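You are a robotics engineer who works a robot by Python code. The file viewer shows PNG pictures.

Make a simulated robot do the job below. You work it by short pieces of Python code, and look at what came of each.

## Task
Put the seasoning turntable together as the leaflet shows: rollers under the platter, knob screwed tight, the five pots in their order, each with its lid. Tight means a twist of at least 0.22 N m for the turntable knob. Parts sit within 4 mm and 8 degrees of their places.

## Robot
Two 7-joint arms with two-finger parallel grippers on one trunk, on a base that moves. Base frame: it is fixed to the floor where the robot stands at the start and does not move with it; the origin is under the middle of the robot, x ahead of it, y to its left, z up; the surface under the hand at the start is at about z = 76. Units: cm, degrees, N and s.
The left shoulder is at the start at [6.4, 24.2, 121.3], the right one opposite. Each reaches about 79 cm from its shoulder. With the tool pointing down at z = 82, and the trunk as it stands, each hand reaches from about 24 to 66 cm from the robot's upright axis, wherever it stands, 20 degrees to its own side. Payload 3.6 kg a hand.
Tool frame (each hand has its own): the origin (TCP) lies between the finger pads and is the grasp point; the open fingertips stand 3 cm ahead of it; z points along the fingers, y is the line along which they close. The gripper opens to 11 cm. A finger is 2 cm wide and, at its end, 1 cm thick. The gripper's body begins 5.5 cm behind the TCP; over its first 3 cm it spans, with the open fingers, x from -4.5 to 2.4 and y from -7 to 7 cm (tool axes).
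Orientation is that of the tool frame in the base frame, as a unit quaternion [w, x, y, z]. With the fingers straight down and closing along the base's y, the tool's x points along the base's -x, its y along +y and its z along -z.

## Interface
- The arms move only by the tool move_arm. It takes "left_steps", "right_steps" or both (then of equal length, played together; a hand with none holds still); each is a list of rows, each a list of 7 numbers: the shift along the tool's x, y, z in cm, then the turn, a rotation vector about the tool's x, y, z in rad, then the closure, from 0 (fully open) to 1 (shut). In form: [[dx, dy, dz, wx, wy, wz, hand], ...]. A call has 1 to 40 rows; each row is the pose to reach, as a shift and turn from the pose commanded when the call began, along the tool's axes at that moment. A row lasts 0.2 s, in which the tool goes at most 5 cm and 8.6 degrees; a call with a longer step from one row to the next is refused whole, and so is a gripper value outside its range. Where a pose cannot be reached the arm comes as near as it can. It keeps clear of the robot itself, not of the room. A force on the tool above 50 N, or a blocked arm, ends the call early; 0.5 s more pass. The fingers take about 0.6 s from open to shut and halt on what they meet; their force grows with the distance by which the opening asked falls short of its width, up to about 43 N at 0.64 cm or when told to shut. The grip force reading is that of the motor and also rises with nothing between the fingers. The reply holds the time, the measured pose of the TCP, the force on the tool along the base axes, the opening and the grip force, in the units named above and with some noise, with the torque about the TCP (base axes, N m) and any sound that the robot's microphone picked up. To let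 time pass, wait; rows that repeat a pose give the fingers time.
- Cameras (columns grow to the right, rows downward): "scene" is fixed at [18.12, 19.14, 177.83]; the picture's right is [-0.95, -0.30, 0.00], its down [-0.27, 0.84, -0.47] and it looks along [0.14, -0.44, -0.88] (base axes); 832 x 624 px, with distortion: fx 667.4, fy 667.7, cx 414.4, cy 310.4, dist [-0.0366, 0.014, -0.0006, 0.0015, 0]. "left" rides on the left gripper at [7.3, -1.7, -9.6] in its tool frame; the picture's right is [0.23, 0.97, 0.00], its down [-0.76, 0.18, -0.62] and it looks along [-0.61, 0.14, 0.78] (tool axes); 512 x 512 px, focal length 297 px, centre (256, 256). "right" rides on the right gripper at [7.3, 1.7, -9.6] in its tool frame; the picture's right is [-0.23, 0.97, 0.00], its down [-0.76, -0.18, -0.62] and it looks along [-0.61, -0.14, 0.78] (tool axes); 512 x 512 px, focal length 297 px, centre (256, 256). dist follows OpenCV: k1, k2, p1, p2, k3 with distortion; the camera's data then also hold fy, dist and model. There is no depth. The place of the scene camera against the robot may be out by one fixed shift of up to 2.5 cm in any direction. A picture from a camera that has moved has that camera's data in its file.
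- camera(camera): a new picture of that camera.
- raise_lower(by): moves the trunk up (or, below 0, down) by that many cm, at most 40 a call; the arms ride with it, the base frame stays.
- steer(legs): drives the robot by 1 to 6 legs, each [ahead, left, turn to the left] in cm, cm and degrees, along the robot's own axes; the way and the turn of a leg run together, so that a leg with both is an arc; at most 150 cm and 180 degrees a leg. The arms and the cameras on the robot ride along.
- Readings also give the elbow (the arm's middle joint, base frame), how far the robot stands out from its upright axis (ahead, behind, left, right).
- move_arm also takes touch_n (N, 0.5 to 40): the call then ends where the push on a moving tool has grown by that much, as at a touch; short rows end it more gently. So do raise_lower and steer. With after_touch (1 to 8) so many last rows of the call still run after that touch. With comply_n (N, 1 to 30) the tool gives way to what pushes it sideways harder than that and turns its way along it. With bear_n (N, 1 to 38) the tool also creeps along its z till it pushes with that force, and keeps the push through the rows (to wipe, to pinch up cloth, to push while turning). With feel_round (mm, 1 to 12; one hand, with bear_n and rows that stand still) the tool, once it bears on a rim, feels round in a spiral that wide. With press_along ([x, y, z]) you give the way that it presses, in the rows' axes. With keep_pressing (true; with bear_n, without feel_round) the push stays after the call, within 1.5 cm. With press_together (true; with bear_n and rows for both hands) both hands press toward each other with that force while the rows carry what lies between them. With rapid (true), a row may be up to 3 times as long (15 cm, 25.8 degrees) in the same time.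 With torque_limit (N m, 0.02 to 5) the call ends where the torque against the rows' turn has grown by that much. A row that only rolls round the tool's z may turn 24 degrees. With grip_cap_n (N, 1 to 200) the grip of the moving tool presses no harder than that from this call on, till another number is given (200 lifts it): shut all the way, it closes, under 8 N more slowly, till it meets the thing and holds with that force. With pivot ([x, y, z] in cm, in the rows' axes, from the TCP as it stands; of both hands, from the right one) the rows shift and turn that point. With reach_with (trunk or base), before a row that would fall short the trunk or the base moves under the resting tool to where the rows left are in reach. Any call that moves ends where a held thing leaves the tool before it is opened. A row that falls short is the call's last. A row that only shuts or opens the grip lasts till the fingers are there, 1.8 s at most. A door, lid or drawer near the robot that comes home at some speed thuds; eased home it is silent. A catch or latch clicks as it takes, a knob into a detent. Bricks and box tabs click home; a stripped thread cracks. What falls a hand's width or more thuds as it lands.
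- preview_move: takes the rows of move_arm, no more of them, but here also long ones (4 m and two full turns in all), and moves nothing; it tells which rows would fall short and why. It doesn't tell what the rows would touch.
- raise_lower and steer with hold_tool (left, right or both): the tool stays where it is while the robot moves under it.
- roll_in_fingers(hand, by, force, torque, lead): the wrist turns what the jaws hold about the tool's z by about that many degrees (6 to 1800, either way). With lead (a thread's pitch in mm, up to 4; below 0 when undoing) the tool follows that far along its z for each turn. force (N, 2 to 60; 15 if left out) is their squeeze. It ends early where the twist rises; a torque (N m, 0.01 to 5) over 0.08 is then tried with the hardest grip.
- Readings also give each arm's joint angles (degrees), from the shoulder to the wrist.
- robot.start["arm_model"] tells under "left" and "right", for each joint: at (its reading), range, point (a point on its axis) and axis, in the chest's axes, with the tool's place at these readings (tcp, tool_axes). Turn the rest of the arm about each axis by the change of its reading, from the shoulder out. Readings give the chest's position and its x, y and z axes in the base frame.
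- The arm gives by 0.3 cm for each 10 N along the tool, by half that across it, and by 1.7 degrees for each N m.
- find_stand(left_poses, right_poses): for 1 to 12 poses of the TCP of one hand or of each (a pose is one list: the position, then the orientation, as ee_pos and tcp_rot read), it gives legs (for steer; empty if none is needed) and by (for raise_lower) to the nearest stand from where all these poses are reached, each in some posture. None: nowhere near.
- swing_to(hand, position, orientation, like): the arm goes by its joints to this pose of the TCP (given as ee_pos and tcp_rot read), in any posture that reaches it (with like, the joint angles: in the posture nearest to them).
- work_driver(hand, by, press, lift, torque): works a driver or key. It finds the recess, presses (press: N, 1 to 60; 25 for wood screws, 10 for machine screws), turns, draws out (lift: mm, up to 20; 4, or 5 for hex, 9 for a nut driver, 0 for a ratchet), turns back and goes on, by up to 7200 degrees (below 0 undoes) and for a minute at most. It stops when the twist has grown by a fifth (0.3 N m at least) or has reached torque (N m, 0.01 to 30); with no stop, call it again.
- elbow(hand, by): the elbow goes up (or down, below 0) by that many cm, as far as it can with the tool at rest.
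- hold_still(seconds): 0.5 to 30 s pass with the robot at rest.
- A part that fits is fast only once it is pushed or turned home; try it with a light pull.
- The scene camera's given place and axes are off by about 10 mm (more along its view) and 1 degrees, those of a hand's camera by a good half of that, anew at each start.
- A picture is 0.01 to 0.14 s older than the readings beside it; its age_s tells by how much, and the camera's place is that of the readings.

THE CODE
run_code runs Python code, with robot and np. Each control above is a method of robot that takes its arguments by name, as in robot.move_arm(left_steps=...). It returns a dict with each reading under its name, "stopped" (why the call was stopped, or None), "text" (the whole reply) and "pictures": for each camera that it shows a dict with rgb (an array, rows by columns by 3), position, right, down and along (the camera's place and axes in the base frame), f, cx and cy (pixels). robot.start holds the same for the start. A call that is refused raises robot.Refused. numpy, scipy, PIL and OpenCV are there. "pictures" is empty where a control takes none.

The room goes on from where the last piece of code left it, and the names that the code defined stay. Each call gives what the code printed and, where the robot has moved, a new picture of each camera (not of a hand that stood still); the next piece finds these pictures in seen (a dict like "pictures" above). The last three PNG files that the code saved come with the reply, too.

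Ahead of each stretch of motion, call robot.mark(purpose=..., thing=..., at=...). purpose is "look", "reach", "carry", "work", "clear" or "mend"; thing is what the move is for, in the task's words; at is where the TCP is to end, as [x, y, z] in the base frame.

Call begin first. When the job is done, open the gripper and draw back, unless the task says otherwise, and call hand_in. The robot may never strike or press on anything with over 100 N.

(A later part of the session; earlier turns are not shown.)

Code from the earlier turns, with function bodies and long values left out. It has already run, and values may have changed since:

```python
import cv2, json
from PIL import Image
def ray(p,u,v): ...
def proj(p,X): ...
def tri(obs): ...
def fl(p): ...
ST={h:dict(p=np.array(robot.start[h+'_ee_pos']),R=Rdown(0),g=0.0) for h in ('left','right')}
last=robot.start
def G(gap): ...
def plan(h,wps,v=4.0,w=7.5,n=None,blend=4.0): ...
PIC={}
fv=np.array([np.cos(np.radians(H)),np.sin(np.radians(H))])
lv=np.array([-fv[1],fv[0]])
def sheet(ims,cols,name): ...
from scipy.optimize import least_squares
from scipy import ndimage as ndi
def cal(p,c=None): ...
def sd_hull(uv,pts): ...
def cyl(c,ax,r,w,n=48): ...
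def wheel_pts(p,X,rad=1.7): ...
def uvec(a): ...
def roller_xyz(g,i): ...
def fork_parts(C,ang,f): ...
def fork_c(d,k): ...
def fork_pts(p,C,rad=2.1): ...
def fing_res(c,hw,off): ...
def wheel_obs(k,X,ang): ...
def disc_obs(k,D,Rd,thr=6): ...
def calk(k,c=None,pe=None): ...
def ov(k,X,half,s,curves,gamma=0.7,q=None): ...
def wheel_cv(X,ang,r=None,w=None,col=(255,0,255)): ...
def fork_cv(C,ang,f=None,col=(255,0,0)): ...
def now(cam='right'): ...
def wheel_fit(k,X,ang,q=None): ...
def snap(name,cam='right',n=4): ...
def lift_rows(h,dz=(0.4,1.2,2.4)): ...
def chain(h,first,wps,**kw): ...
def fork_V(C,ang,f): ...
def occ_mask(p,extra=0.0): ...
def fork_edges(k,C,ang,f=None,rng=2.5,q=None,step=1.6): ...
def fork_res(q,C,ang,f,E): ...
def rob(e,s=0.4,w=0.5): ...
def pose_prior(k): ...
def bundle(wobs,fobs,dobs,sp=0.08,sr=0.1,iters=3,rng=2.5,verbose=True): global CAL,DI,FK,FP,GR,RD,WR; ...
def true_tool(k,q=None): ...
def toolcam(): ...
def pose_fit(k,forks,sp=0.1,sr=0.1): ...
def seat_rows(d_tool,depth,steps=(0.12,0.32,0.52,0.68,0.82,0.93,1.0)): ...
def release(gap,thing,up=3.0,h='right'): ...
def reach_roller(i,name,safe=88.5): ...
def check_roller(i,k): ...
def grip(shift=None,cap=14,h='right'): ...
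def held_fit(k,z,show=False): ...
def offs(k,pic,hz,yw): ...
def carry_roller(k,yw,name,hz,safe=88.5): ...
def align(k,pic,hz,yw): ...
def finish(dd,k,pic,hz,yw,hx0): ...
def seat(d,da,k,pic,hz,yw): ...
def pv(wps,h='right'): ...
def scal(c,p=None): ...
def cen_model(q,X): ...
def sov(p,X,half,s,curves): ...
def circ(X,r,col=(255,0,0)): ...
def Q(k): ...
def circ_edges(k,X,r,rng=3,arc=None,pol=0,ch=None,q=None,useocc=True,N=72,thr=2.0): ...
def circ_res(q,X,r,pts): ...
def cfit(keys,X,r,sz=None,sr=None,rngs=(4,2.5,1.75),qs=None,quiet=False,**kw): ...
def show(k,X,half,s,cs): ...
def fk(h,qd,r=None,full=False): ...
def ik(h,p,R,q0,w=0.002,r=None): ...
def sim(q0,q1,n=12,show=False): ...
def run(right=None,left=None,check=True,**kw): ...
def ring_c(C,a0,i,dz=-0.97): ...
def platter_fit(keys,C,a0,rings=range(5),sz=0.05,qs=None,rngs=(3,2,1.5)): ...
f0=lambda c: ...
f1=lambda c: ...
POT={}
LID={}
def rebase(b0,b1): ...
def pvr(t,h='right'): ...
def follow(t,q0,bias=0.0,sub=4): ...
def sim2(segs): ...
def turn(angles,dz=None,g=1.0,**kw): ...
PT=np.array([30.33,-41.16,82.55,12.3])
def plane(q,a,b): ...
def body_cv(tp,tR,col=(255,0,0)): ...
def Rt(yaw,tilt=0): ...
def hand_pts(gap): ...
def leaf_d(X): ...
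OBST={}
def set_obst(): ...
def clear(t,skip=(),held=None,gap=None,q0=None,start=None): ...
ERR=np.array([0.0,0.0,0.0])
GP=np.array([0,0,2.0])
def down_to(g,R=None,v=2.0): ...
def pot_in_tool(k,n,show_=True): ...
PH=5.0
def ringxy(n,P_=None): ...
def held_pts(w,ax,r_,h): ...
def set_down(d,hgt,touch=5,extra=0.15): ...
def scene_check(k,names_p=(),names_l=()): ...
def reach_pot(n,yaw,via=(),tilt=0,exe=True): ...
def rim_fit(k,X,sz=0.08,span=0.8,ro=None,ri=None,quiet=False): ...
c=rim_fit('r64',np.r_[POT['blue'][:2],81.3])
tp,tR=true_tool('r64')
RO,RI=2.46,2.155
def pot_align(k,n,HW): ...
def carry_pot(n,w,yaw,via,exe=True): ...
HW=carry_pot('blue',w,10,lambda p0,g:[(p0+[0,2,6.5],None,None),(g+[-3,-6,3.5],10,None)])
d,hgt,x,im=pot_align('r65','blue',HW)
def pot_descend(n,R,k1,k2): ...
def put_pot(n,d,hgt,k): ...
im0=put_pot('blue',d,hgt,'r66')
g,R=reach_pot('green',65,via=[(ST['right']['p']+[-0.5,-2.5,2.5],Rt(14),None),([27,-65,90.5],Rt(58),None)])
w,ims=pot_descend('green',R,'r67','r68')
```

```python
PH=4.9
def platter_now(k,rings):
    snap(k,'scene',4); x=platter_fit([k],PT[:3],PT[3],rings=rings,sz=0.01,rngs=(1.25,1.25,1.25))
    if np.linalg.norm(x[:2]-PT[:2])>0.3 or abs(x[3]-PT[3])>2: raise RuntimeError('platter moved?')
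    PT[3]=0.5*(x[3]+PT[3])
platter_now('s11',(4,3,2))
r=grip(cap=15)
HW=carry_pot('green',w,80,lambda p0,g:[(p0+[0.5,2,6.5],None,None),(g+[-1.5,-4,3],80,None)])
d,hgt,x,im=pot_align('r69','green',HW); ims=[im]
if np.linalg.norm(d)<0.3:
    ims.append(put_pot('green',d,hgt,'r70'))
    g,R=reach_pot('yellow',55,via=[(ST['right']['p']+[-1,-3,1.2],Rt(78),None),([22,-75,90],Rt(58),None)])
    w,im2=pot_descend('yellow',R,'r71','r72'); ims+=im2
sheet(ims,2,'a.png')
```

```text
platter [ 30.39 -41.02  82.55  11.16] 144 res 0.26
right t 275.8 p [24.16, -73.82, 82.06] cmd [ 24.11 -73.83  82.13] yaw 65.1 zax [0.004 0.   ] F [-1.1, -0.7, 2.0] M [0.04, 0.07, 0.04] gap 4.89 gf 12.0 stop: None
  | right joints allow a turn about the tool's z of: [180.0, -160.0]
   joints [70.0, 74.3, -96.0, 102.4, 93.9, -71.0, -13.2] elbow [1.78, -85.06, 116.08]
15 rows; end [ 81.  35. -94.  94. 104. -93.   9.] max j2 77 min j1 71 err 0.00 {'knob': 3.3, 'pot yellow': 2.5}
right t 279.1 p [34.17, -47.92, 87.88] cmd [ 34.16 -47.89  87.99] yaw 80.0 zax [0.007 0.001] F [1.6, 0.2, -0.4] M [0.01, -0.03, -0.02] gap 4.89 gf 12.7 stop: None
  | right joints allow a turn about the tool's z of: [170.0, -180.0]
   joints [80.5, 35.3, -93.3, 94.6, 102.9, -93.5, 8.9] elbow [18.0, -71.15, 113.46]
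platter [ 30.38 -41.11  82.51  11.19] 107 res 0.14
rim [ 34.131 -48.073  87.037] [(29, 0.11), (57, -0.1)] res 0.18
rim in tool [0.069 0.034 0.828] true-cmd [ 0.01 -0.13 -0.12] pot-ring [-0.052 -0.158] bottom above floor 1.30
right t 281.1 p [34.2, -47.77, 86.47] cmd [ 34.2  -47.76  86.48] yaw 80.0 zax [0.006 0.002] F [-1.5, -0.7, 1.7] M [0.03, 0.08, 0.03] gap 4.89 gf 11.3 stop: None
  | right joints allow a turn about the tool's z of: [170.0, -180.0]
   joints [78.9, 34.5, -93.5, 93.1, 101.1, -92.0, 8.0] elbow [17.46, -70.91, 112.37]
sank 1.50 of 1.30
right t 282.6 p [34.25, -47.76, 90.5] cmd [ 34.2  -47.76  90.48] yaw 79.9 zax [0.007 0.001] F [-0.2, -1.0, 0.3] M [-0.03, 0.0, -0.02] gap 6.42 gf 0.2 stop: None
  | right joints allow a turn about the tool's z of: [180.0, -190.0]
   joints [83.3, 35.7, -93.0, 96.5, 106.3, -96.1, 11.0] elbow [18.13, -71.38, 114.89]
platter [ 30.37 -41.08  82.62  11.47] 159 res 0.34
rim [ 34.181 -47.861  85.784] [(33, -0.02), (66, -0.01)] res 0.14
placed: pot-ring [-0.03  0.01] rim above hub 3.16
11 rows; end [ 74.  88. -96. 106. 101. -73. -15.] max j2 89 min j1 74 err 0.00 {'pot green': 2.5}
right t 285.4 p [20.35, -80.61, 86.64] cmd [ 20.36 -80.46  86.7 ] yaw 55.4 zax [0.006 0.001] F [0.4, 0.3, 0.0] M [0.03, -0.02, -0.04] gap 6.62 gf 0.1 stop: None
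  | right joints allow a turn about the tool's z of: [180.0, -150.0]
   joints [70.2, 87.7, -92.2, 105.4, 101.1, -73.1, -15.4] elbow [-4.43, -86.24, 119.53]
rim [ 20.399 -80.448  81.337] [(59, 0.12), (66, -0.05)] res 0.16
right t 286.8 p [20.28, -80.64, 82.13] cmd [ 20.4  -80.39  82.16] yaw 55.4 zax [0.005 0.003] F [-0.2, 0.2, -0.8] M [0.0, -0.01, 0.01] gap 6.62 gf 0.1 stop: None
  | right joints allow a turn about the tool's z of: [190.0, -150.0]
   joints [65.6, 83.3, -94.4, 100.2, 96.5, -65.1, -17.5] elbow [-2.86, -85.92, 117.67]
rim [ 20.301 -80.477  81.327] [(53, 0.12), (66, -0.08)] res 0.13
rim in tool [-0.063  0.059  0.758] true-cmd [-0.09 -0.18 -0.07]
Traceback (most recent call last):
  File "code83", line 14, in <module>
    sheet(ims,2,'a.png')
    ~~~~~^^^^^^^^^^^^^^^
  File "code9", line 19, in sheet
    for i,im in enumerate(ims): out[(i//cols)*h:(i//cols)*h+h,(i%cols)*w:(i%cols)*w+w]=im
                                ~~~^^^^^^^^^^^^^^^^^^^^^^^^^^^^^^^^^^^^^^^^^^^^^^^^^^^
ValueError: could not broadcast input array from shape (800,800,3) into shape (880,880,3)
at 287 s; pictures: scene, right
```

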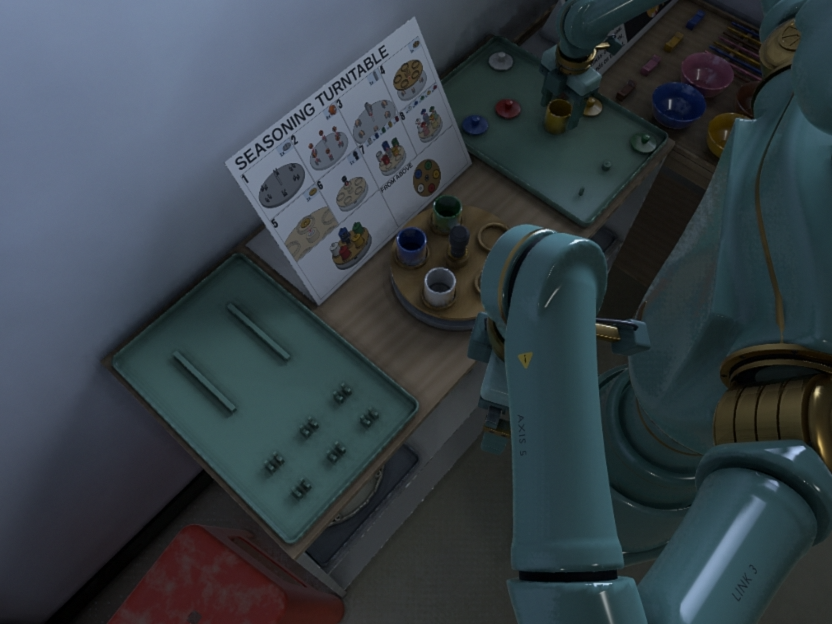

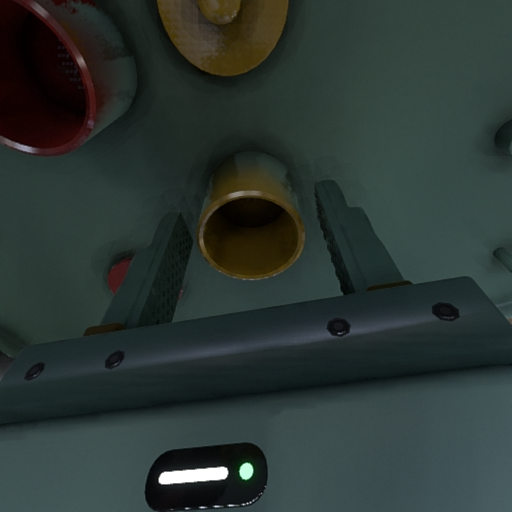

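```python
def sheet(ims,cols,name,S=700):
    ims=[cv2.resize(im,(S,int(S*im.shape[0]/im.shape[1])),interpolation=cv2.INTER_AREA) for im in ims]; h=max(im.shape[0] for im in ims); rows=-(-len(ims)//cols); out=np.zeros((rows*h,cols*S,3),np.uint8)
    for i,im in enumerate(ims): out[(i//cols)*h:(i//cols)*h+im.shape[0],(i%cols)*S:(i%cols)*S+S]=im
    Image.fromarray(out).save(name)
platter_now('s12',(3,0,1))
r=grip(cap=15)
HW=carry_pot('yellow',w,47,lambda p0,g:[(p0+[0,2.5,6],None,None),(g+[-1,-4,3],47,None)])
d,hgt,x,im=pot_align('r73','yellow',HW); ims=[im]
if np.linalg.norm(d)<0.3: ims.append(put_pot('yellow',d,hgt,'r74'))
X,e=tri([(Q('s1'),588,87),(Q('r43'),65,219),(Q('r49'),95,135)]); print('card corner',X,fl(X),e)
n,o=plane(Q('r43'),(65,219),(45,320)); dd=ray(Q('s1'),560,2)[0]; o2=Q('s1')['position']; X2=o2+dd*((o-o2)@n)/(dd@n); print('card edge',X2,fl(X2))
sheet(ims,2,'a.png')
```

```text
platter [ 30.37 -41.02  82.55  11.91] 99 res 0.31
right t 288.4 p [20.45, -80.52, 82.22] cmd [ 20.4  -80.39  82.16] yaw 55.0 zax [ 0.003 -0.001] F [0.3, 0.7, 1.5] M [0.01, 0.03, 0.02] gap 4.87 gf 12.2 stop: None
  | right joints allow a turn about the tool's z of: [190.0, -150.0]
   joints [65.6, 83.3, -94.3, 100.5, 96.2, -65.4, -16.6] elbow [-2.86, -85.92, 117.67]
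16 rows; end [ 77.  41. -94. 116.  98. -97.  59.] max j2 87 min j1 66 err 0.00 {'knob': 3.6, 'pot green': 3.2, 'lid yellow': 3.5}
right t 292.0 p [24.96, -46.9, 87.93] cmd [ 25.04 -46.97  87.96] yaw 46.9 zax [0.008 0.001] F [0.0, 0.3, -0.4] M [0.01, 0.05, -0.03] gap 4.87 gf 12.8 stop: None
  | right joints allow a turn about the tool's z of: [110.0, -230.0]
   joints [79.9, 41.1, -97.5, 116.2, 97.7, -94.6, 59.1] elbow [15.78, -73.94, 113.34]
platter [ 30.33 -41.06  82.59  11.51] 58 res 0.24
rim [ 24.903 -46.958  87.172] [(45, 0.03), (47, -0.04)] res 0.16
rim in tool [0.076 0.036 0.771] true-cmd [-0.06  0.04 -0.01] pot-ring [-0.158 -0.147] bottom above floor 1.36
right t 294.5 p [25.13, -46.88, 86.49] cmd [ 25.16 -46.86  86.49] yaw 47.0 zax [ 0.003 -0.001] F [-1.3, -1.0, 0.9] M [-0.05, 0.08, 0.0] gap 4.85 gf 12.3 stop: stopped in row 8 (right hand): the force on the tool changed by as much as was asked; the commanded pose now lies on the row's line, as far along as the tool got
  | right joints allow a turn about the tool's z of: [110.0, -230.0] / stopped in row 8 (right hand): the force on the tool changed by as much as was asked; the commanded pose now lies on the row's line, as far along as the tool got
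   joints [78.2, 40.3, -97.8, 114.3, 96.0, -93.4, 57.9] elbow [16.31, -73.5, 112.53]
sank 1.47 of 1.36
right t 295.7 p [25.15, -46.73, 90.56] cmd [ 25.16 -46.86  90.49] yaw 47.0 zax [ 0.004 -0.   ] F [0.6, 1.0, -0.2] M [-0.02, -0.01, -0.03] gap 6.35 gf 0.1 stop: None
  | right joints allow a turn about the tool's z of: [110.0, -240.0]
   joints [83.6, 41.4, -97.0, 117.8, 102.6, -97.0, 60.6] elbow [16.76, -73.85, 115.09]
platter [ 30.39 -41.09  82.59  11.62] 88 res 0.22
rim [ 25.106 -46.831  85.736] [(67, 0.03), (63, -0.01)] res 0.14
placed: pot-ring [-0.03  0.02] rim above hub 3.15
card corner [ 15.91475526 -95.0911314   73.97058511] [ 53.2 -80.4] [array([-0.6,  1.4]), array([-3.6,  0.9]), array([0.3, 1.3])]
card edge [ 25.76363718 -97.89828288  91.04805698] [ 63.4 -79. ]
at 296 s; pictures: scene, right, a.png
```

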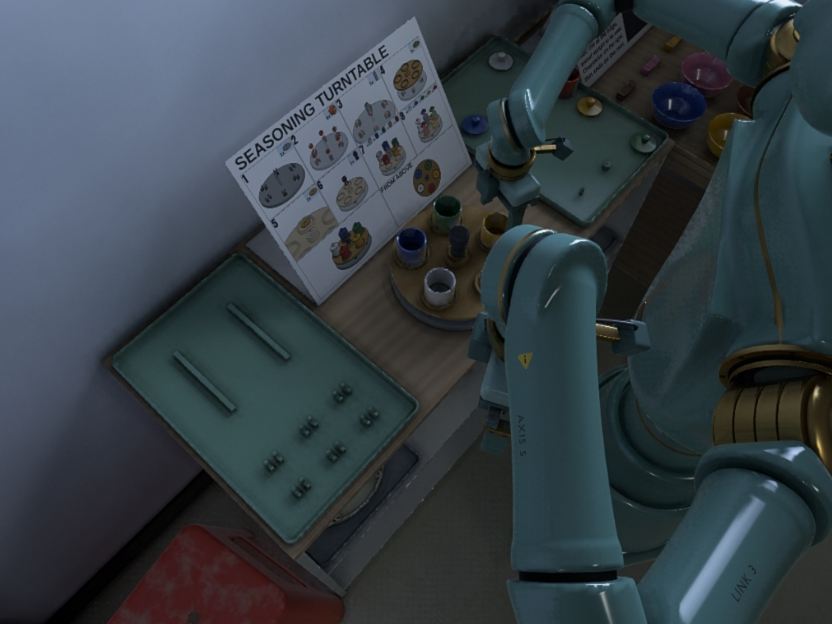

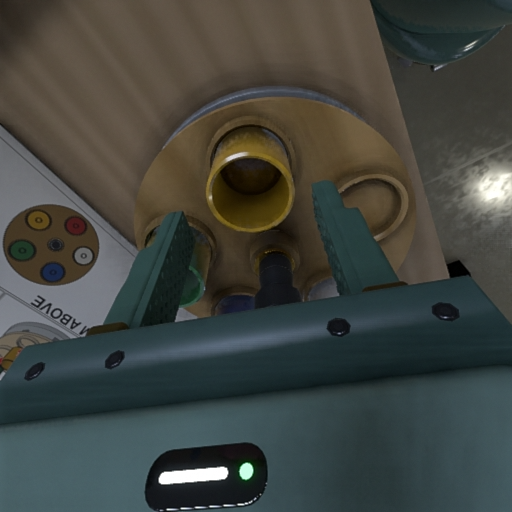

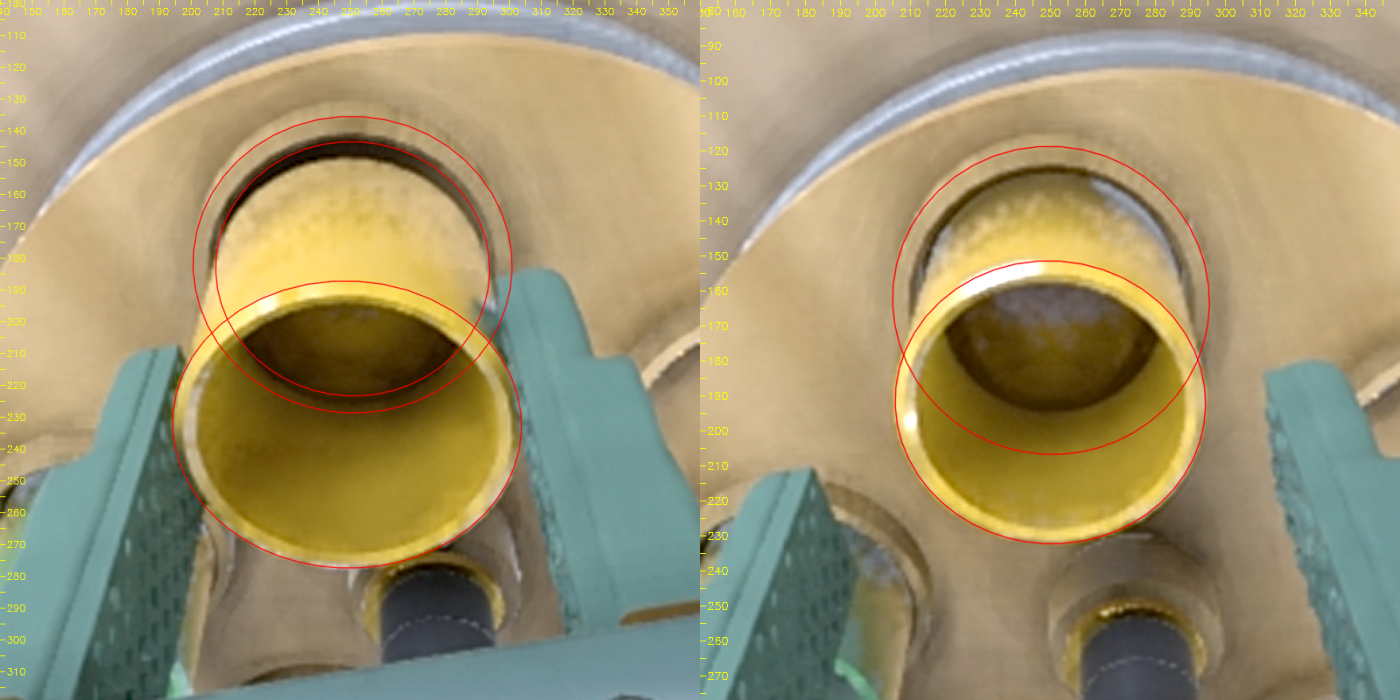

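```python
def card_d(X):
    f=X[:,:2]@fv; l=X[:,:2]@lv; z=X[:,2]
    D=np.stack([(53.0+0.58*(z-74)-f)*0.865,l+79.2,z-104],1); return np.where((D>0).any(1),np.linalg.norm(np.clip(D,0,None),axis=1),D.max(1))
def clear(t,skip=(),held=None,gap=None,q0=None):
    set_obst(); o=follow(t,last['right_joint angles'] if q0 is None else q0,sub=2); worst={}
    for (p,R,g),qq in zip(t,o):
        Hp=hand_pts(gap if gap is not None else 11*(1-g)); X=Hp[:,:3]@R.T+p; rad=Hp[:,3]
        _,_,J=fk('right',qq[:7],full=True); A=np.array([J[3]+(J[5]-J[3])*a for a in np.linspace(0,1,8)]); X=np.r_[X,A]; rad=np.r_[rad,5.8,[4.8]*7]
        if held is not None: X=np.r_[X,held@R.T+p]; rad=np.r_[rad,np.zeros(len(held))]
        d={'leaflet':(leaf_d(X)-rad).min(),'wall':(79.0-X[:,:2]@fv-rad).min(),'card':(card_d(X)-rad).min()}
        for n,(c,r_,z) in OBST.items():
            if any(n.endswith(s) for s in skip): continue
            a=np.hypot(*(X[:,:2]-c).T)-r_; b=X[:,2]-z; d[n]=(np.where((a>0)|(b>0),np.hypot(np.clip(a,0,None),np.clip(b,0,None)),np.maximum(a,b))-rad).min()
        for n,v in d.items(): worst[n]=min(worst.get(n,99),v)
    print(len(t),'rows; end',o[-1,:7].round(0),'max j2 %.0f min j1 %.0f err %.2f'%(o[:,1].max(),o[:,0].min(),o[:,7].max()),{n:round(float(v),1) for n,v in worst.items() if v<4})
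    return o,min(worst.values())
c=rim_fit('r49',np.r_[POT['red'][:2],81.33],sz=0.05); POT['red']=c[:3].copy()
via=[(ST['right']['p']+[-1,-3,1.0],Rt(42),None),([19,-82,90],Rt(-45),None)]
R=Rt(-55); g=np.r_[POT['red'][:2],80.1]-R@GP
o,w_=clear(plan('right',via+[(g+[0,0,6.5],R,G(6.6)),(g,R,None)]),skip=('pot red',))
if w_>1.2:
    g,R=reach_pot('red',-55,via=via)
    w,ims=pot_descend('red',R,'r75','r76'); sheet(ims,2,'a.png')
```

```text
rim [ 20.546 -90.291  81.333] [(38, 0.07), (55, 0.0)] res 0.14
18 rows; end [  74.   83. -104.   81.  110.  -63.   69.] max j2 93 min j1 74 err 0.00 {'card': 1.8, 'pot yellow': 2.4, 'lid yellow': 3.0}
17 rows; end [  79.   88. -101.   87.  111.  -72.   73.] max j2 93 min j1 79 err 0.00 {'card': 3.8, 'pot yellow': 2.4}
right t 299.7 p [20.7, -90.48, 86.73] cmd [ 20.55 -90.29  86.7 ] yaw -54.8 zax [0.001 0.002] F [0.1, 0.8, 0.9] M [0.01, 0.02, -0.01] gap 6.73 gf 0.0 stop: None
  | right joints allow a turn about the tool's z of: [100.0, -240.0]
   joints [73.3, 88.2, -94.5, 86.4, 111.2, -72.4, 72.4] elbow [-5.14, -86.26, 119.38]
rim [ 20.929 -90.243  81.339] [(43, -0.08), (55, 0.04)] res 0.14
right t 301.3 p [20.99, -90.12, 81.94] cmd [ 20.86 -90.15  82.07] yaw -55.0 zax [0.007 0.001] F [-0.5, 0.1, -0.1] M [-0.02, 0.02, -0.03] gap 6.61 gf 0.1 stop: None
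  | right joints allow a turn about the tool's z of: [100.0, -240.0]
   joints [68.1, 83.0, -96.7, 80.7, 109.6, -63.2, 68.9] elbow [-2.55, -86.28, 117.89]
rim [ 20.78  -90.028  81.468] [(18, -1.07), (62, 0.16)] res 0.53
rim in tool [ 0.302 -0.084  0.483] true-cmd [ 0.15 -0.08 -0.12]
at 301 s; pictures: scene, right, a.png
```

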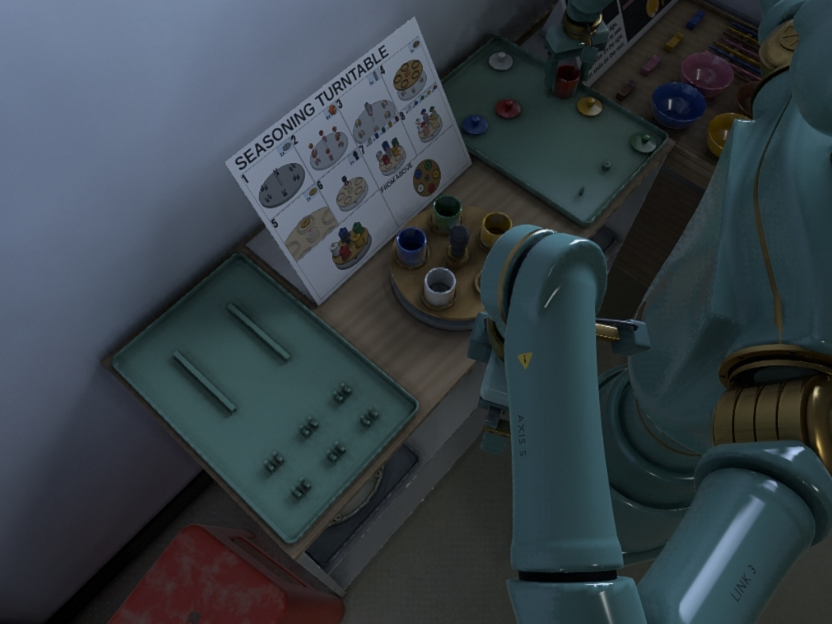

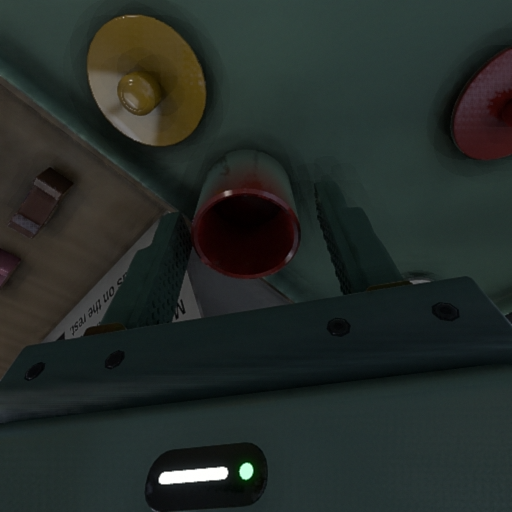

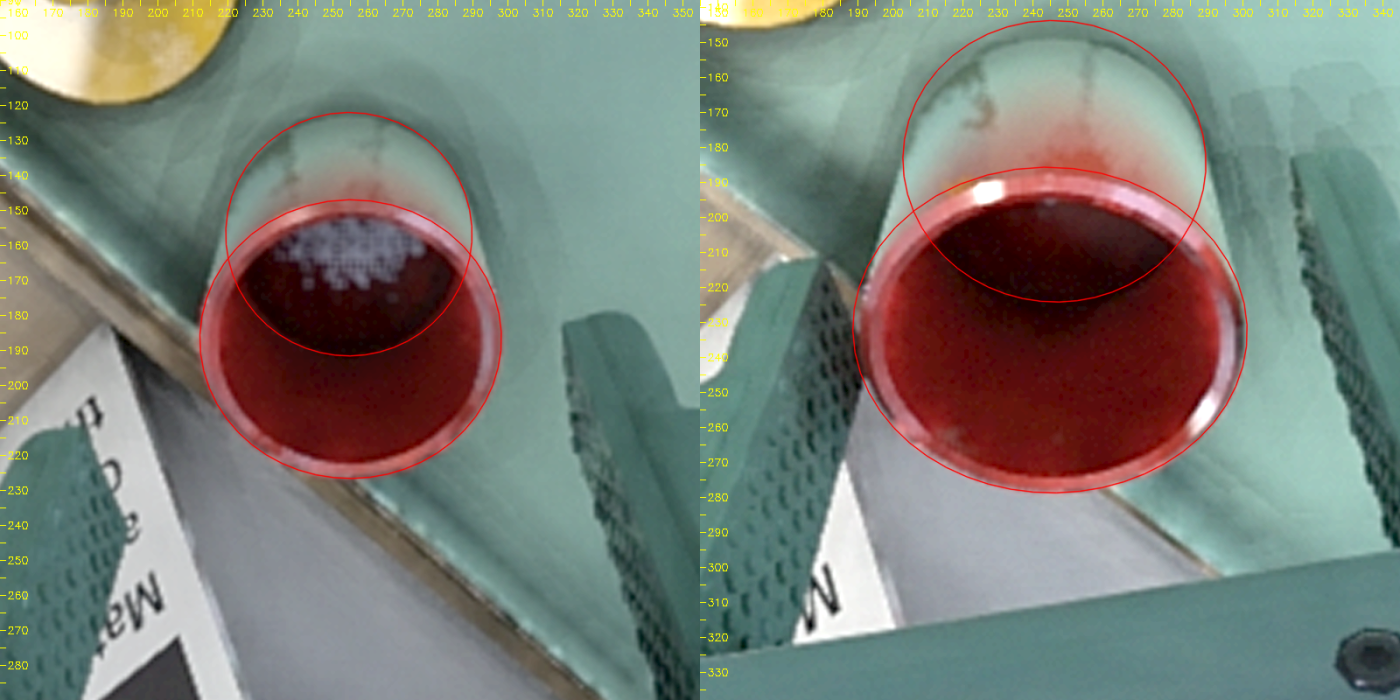

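```python
tp,tR=true_tool('r76'); c=rim_fit('r76',tp+tR@[0.1,-0.1,0.73],sz=0.005,span=0.3); w=tR.T@(c[:3]-tp); print(w.round(3))
platter_now('s13',(0,1,3,4))
r=grip(ST['right']['R']@[0,w[1],0],cap=15)
HW=carry_pot('red',w,-30,lambda p0,g:[(p0+[-0.8,1.5,6],None,None),([19.5,-56,93],-38,None),(g+[-1.5,-2.5,5.5],-30,None)])
d,hgt,x,im=pot_align('r77','red',HW); ims=[im]
sheet(ims,2,'a.png')
```

```text
rim [ 20.874 -90.232  81.223] [(31, 0.24), (57, 0.21)] res 0.32
[ 0.081 -0.126  0.729]
platter [ 30.35 -41.35  82.55  13.41] 87 res 0.48
right t 303.0 p [20.82, -90.26, 82.06] cmd [ 20.76 -90.22  82.07] yaw -54.9 zax [0.005 0.002] F [-0.3, -0.2, -0.6] M [-0.01, 0.01, -0.01] gap 4.96 gf 12.6 stop: None
  | right joints allow a turn about the tool's z of: [100.0, -240.0]
   joints [67.7, 82.8, -96.8, 80.3, 109.8, -62.9, 68.4] elbow [-2.61, -85.75, 117.72]
22 rows; end [  77.   26.  -96.  112.   99. -101.  149.] max j2 91 min j1 68 err 0.00 {'card': 2.1, 'knob': 3.6, 'pot yellow': 1.8, 'pot white': 2.8, 'lid yellow': 1.7, 'lidknob yellow': 3.2}
right t 307.7 p [23.23, -38.04, 87.94] cmd [ 23.25 -38.09  87.93] yaw -29.9 zax [ 0.001 -0.002] F [0.1, 0.1, -1.3] M [-0.02, -0.03, 0.01] gap 4.91 gf 11.3 stop: None
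  | right joints allow a turn about the tool's z of: [20.0, -320.0]
   joints [76.9, 25.8, -95.3, 112.0, 99.0, -101.4, 149.1] elbow [19.38, -66.62, 110.97]
platter [ 30.29 -41.15  82.57  11.5 ] 44 res 0.29
rim [ 23.138 -37.99   87.291] [(27, 0.36), (53, 0.04)] res 0.18
rim in tool [0.158 0.04  0.654] true-cmd [ 0.01 -0.01  0.02] pot-ring [-0.056 -0.077] bottom above floor 1.50
at 308 s; pictures: scene, right, a.png
```

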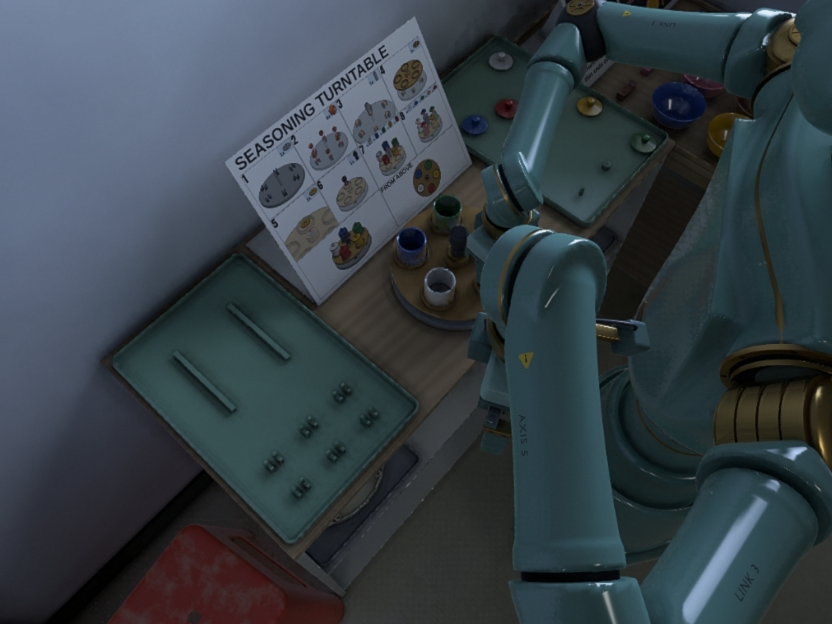

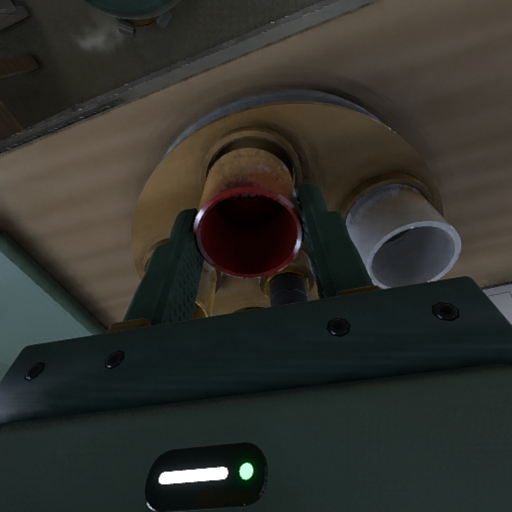

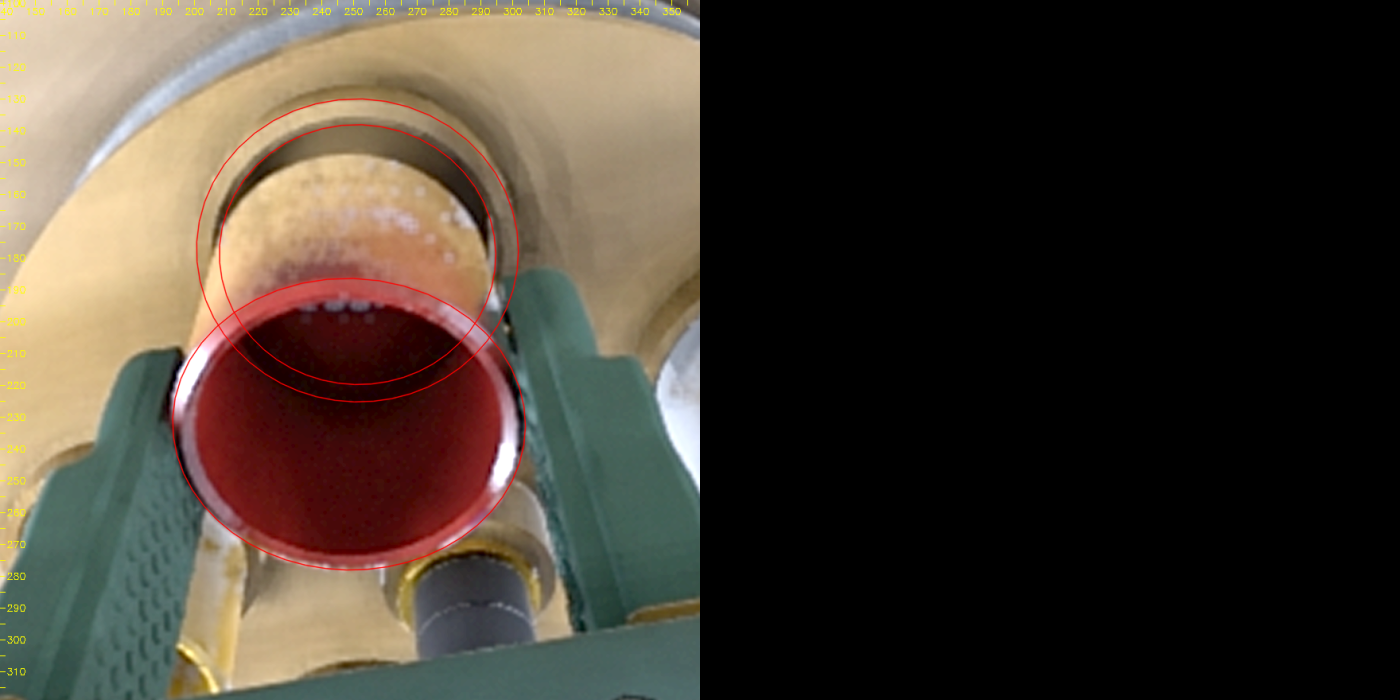

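```python
PT[3]=11.55
im0=put_pot('red',d,hgt,'r78')
views=dict(green=['r44','r45','r49','r50'],yellow=['r31','r43','r49','r75','r76','r72'],blue=['r0','r59','r60','r68'],red=['r43','r67','r68','r76'],white=['r49'])
snap('s14','scene',6); LF={}; ims=[]
for n,ks in views.items():
    for k in ks: Q(k)
    c=cfit(ks+['s14' if n in ('green','yellow','white') else 's1' if n!='blue' else 's1'],LID[n]+[0,-0.2,0],2.55,pol=0,rngs=(7,4,2.5,2),sz=0.5); LF[n]=c
for n,k in (('blue','r60'),('yellow','r76'),('green','r50'),('red','r68')):
    c=LF[n]; ims.append(show(k,c+[0,0,0.7,0],80,5,[c,np.r_[c[:2],c[2]+1.0,0.8],np.r_[c[:2],c[2]+2.0,0.8]]))
sheet([im0]+ims,3,'a.png',600)
```

```text
right t 309.5 p [23.3, -37.93, 86.34] cmd [ 23.29 -38.03  86.23] yaw -29.9 zax [ 0.002 -0.001] F [-0.9, 0.7, 0.3] M [-0.01, 0.04, 0.0] gap 4.91 gf 11.7 stop: None
  | right joints allow a turn about the tool's z of: [20.0, -320.0]
   joints [74.9, 25.5, -95.7, 110.3, 96.4, -100.0, 147.7] elbow [19.24, -66.57, 110.07]
sank 1.70 of 1.50
right t 311.0 p [23.43, -38.17, 90.13] cmd [ 23.29 -38.03  90.23] yaw -29.9 zax [ 0.002 -0.001] F [-0.2, -0.5, -0.3] M [0.0, -0.01, -0.01] gap 6.45 gf 0.0 stop: None
  | right joints allow a turn about the tool's z of: [20.0, -340.0]
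   joints [80.3, 26.3, -95.0, 113.9, 102.9, -102.6, 150.6] elbow [19.76, -66.84, 112.61]
platter [ 30.37 -41.18  82.57  11.62] 60 res 0.19
rim [ 23.204 -37.951  85.751] [(43, 0.19), (65, -0.1)] res 0.18
placed: pot-ring [-0.06  0.01] rim above hub 3.18
circle [  2.867 -80.612  77.109   2.522] [('r44', 48, 0.59), ('r45', 50, 0.3), ('r49', 72, 0.7), ('r50', 71, 0.34), ('s14', 70, 0.39)]
circle [ 14.869 -86.906  76.997   2.561] [('r31', 26, 1.34), ('r43', 62, 1.12), ('r49', 54, 0.25), ('r75', 71, 0.98), ('r76', 72, 0.17), ('r72', 12, 0.73), ('s14', 72, 0.41)]
circle [ 35.919 -74.937  77.156   2.543] [('r0', 70, 0.56), ('r59', 69, 0.19), ('r60', 67, 0.45), ('r68', 33, 1.19), ('s1', 54, 0.16)]
circle [ 30.675 -81.309  77.086   2.542] [('r43', 58, 0.75), ('r67', 52, 1.15), ('r68', 72, 0.14), ('r76', 22, 1.16), ('s1', 55, 0.46)]
circle [ 35.283 -94.181  77.096   2.565] [('r49', 67, 0.13), ('s14', 72, 0.12)]
at 311 s; pictures: scene, right, a.png
```

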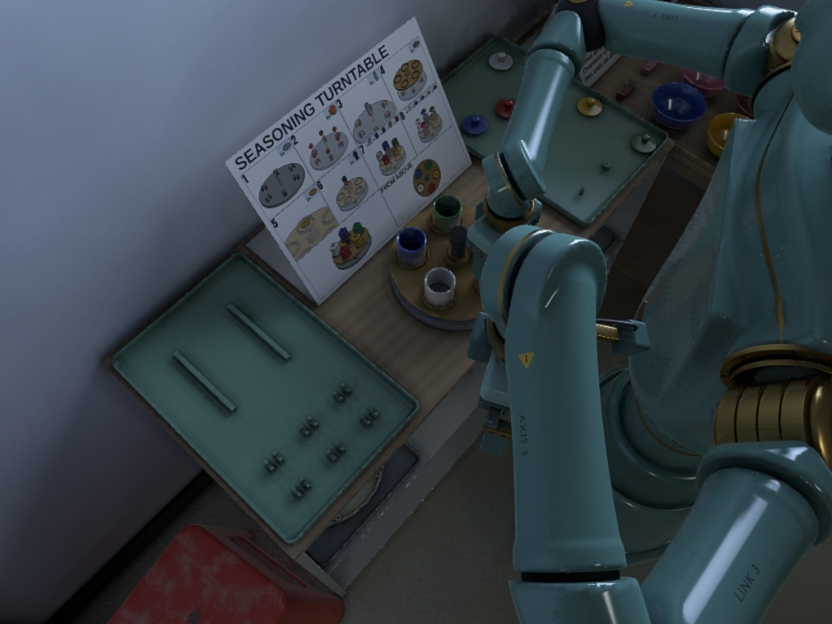

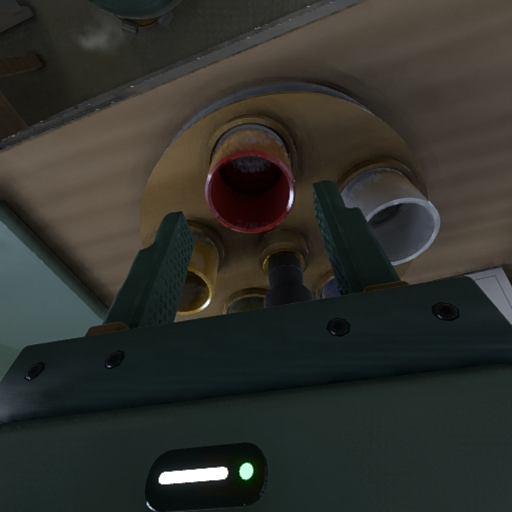

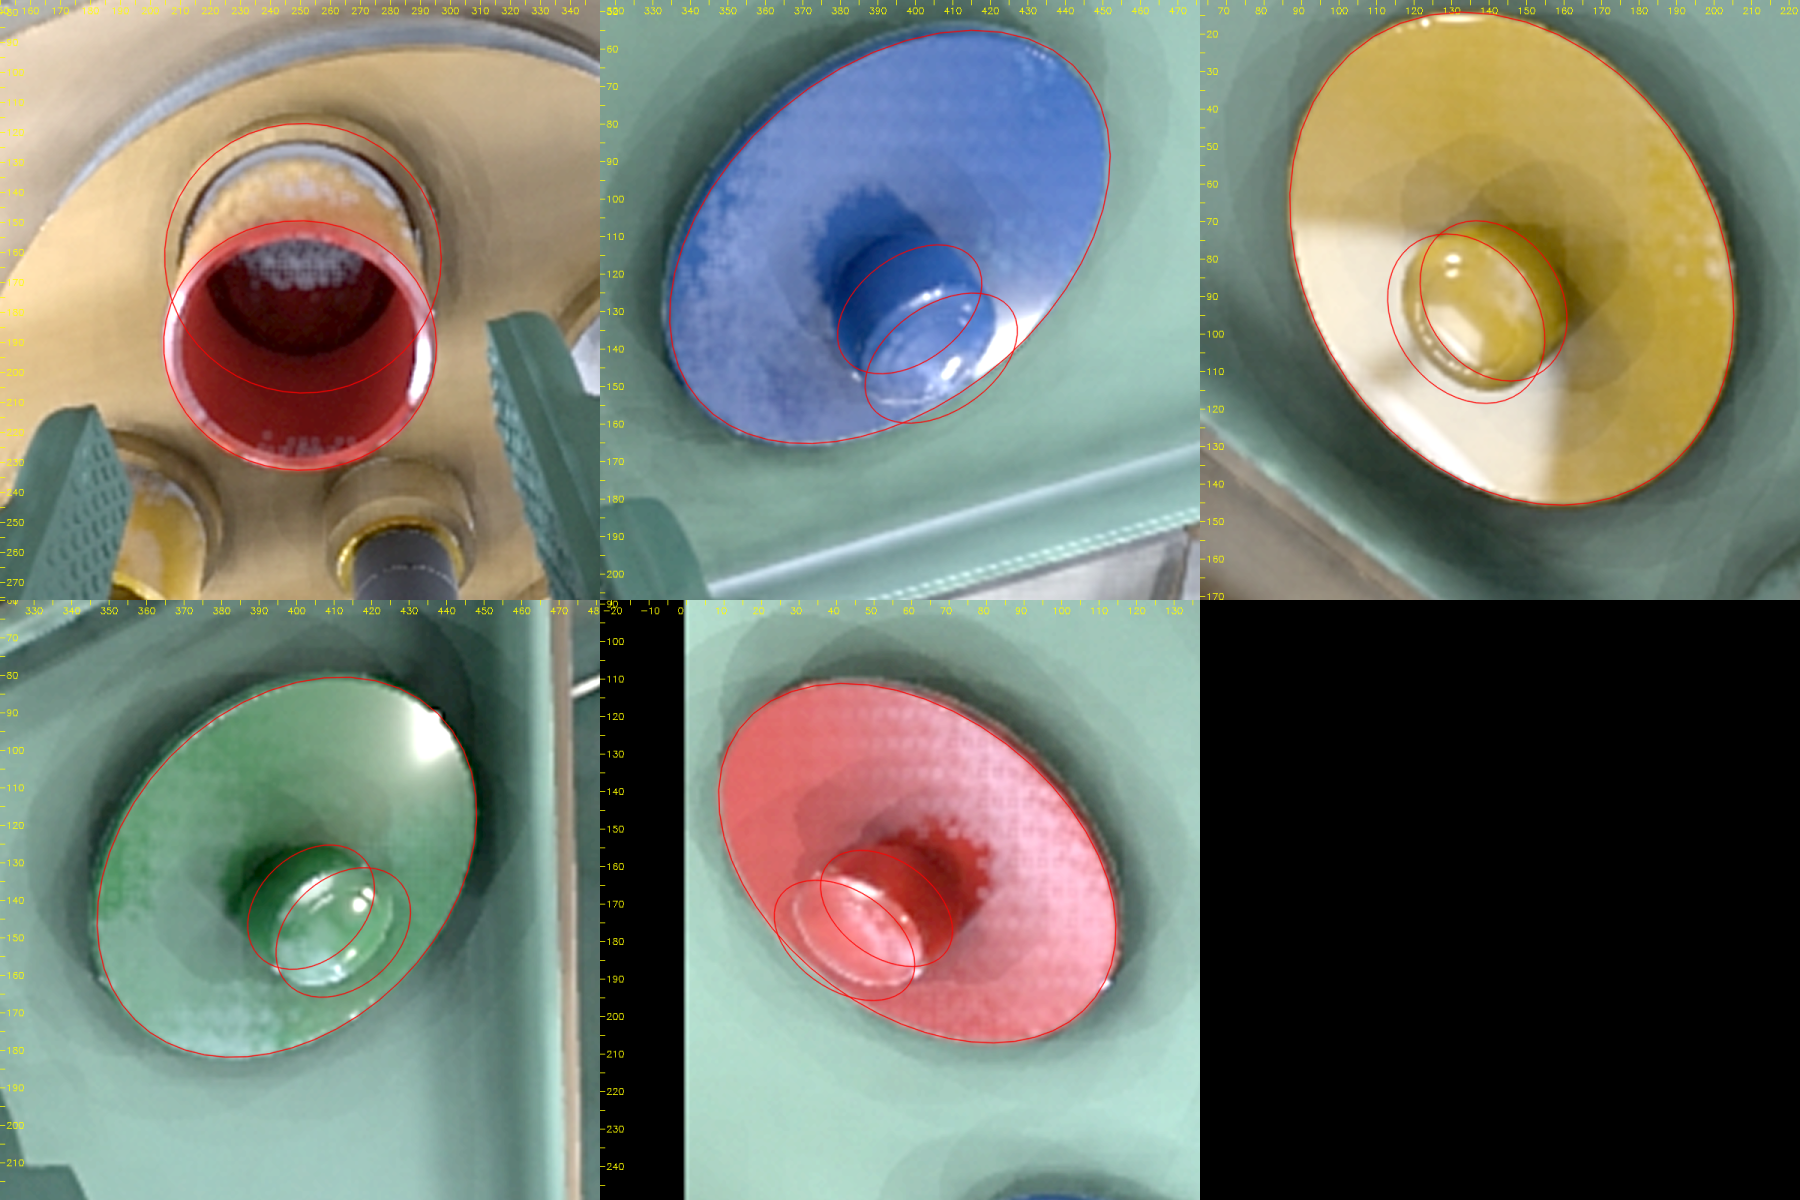

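```python
LZ=77.1; LR=2.545
for n in LF: LID[n]=np.r_[LF[n][:2],LZ]
GL=np.array([0,0,2.6])   # point of the tool that goes on the lid knob's axis, 1.1 above the flange
def lid_goal(n,R): return np.r_[LID[n][:2],LZ+1.15+abs(R[2,0])*0.8]-R@GL
def reach_lid(n,R,via,exe=True):
    g=lid_goal(n,R)
    t=plan('right',list(via)+[(g+[0,0,5.5],R,G(3.4)),(g+[0,0,3.2],R,None)],blend=4)
    o,w_=clear(chain('right',t,[(g,R,None)]),skip=('lid '+n,'lidknob '+n))
    if w_<0.9 or o[:,7].max()>0.1: raise RuntimeError('not clear')
    if exe:
        robot.mark(purpose='reach',thing=n+' lid',at=list(map(float,g))); run(t)
def lid_fit(k,X,sz=0.05,arc=(0,180)):
    return cfit([k],X,LR,sz=sz,sr=0.01,pol=0,rngs=(7,4,2.5,2),arc=arc)
def lid_descend(n,R,k1,k2):
    snap(k1,n=5); Q(k1); tp,tR=true_tool(k1); c=lid_fit(k1,LID[n]); im=show(k1,c,80,5,[c,np.r_[c[:2],c[2]+1.8,0.72]])
    if np.linalg.norm(c[:2]-LID[n][:2])>0.6: print('not where expected'); return None,[im]
    LID[n]=np.r_[c[:2],LZ]; g=lid_goal(n,R)-0.5*(tp-ST['right']['p'])
    run(down_to(g,v=1.8))
    snap(k2,n=5); Q(k2); tp,tR=true_tool(k2); c=lid_fit(k2,LID[n]); w=tR.T@(c[:3]-tp); print('flange in tool',w.round(3),'true-cmd',(tp-ST['right']['p']).round(2))
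    return w,[im,show(k2,c,80,5,[c,np.r_[c[:2],c[2]+1.8,0.72]])]
R=Rt(-68,13)
via=[(ST['right']['p']+[0,-2,3.2],Rt(-30),G(5.5)),([27,-62,93],Rt(-45,5),None),([32,-86,89],Rt(-66,12),G(3.4))]
reach_lid('white',R,via)
w,ims=lid_descend('white',R,'r79','r80'); sheet(ims,2,'a.png')
```

```text
19 rows; end [ 67.  56. -85.  41. 100. -67.  75.] max j2 74 min j1 67 err 0.01 {'wall': 3.6, 'card': 2.5, 'knob': 2.6, 'pot yellow': 4.0, 'pot red': 3.3}
right t 315.3 p [35.27, -93.53, 84.26] cmd [ 35.06 -93.64  84.16] yaw -68.1 zax [ 0.084 -0.21 ] F [0.5, 0.4, 0.3] M [0.01, 0.02, 0.02] gap 3.6 gf 0.0 stop: None
  | right joints allow a turn about the tool's z of: [90.0, -250.0]
   joints [69.0, 60.0, -81.4, 49.0, 98.1, -73.1, 81.2] elbow [8.02, -80.96, 113.29]
circle [ 35.43  -94.12   77.121   2.55 ] [('r79', 69, 0.11)]
right t 316.7 p [35.24, -93.53, 80.88] cmd [ 35.07 -93.6   80.89] yaw -68.1 zax [ 0.089 -0.209] F [0.3, 0.2, 1.1] M [-0.02, 0.0, -0.03] gap 3.45 gf 0.0 stop: None
  | right joints allow a turn about the tool's z of: [90.0, -250.0]
   joints [65.4, 56.0, -80.5, 42.3, 97.8, -68.0, 76.6] elbow [8.8, -79.56, 111.13]
circle [ 35.381 -94.126  77.116   2.548] [('r80', 42, 0.13)]
flange in tool [ 0.28  -0.018  3.791] true-cmd [ 0.09  0.   -0.02]
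at 317 s; pictures: scene, right, a.png
```

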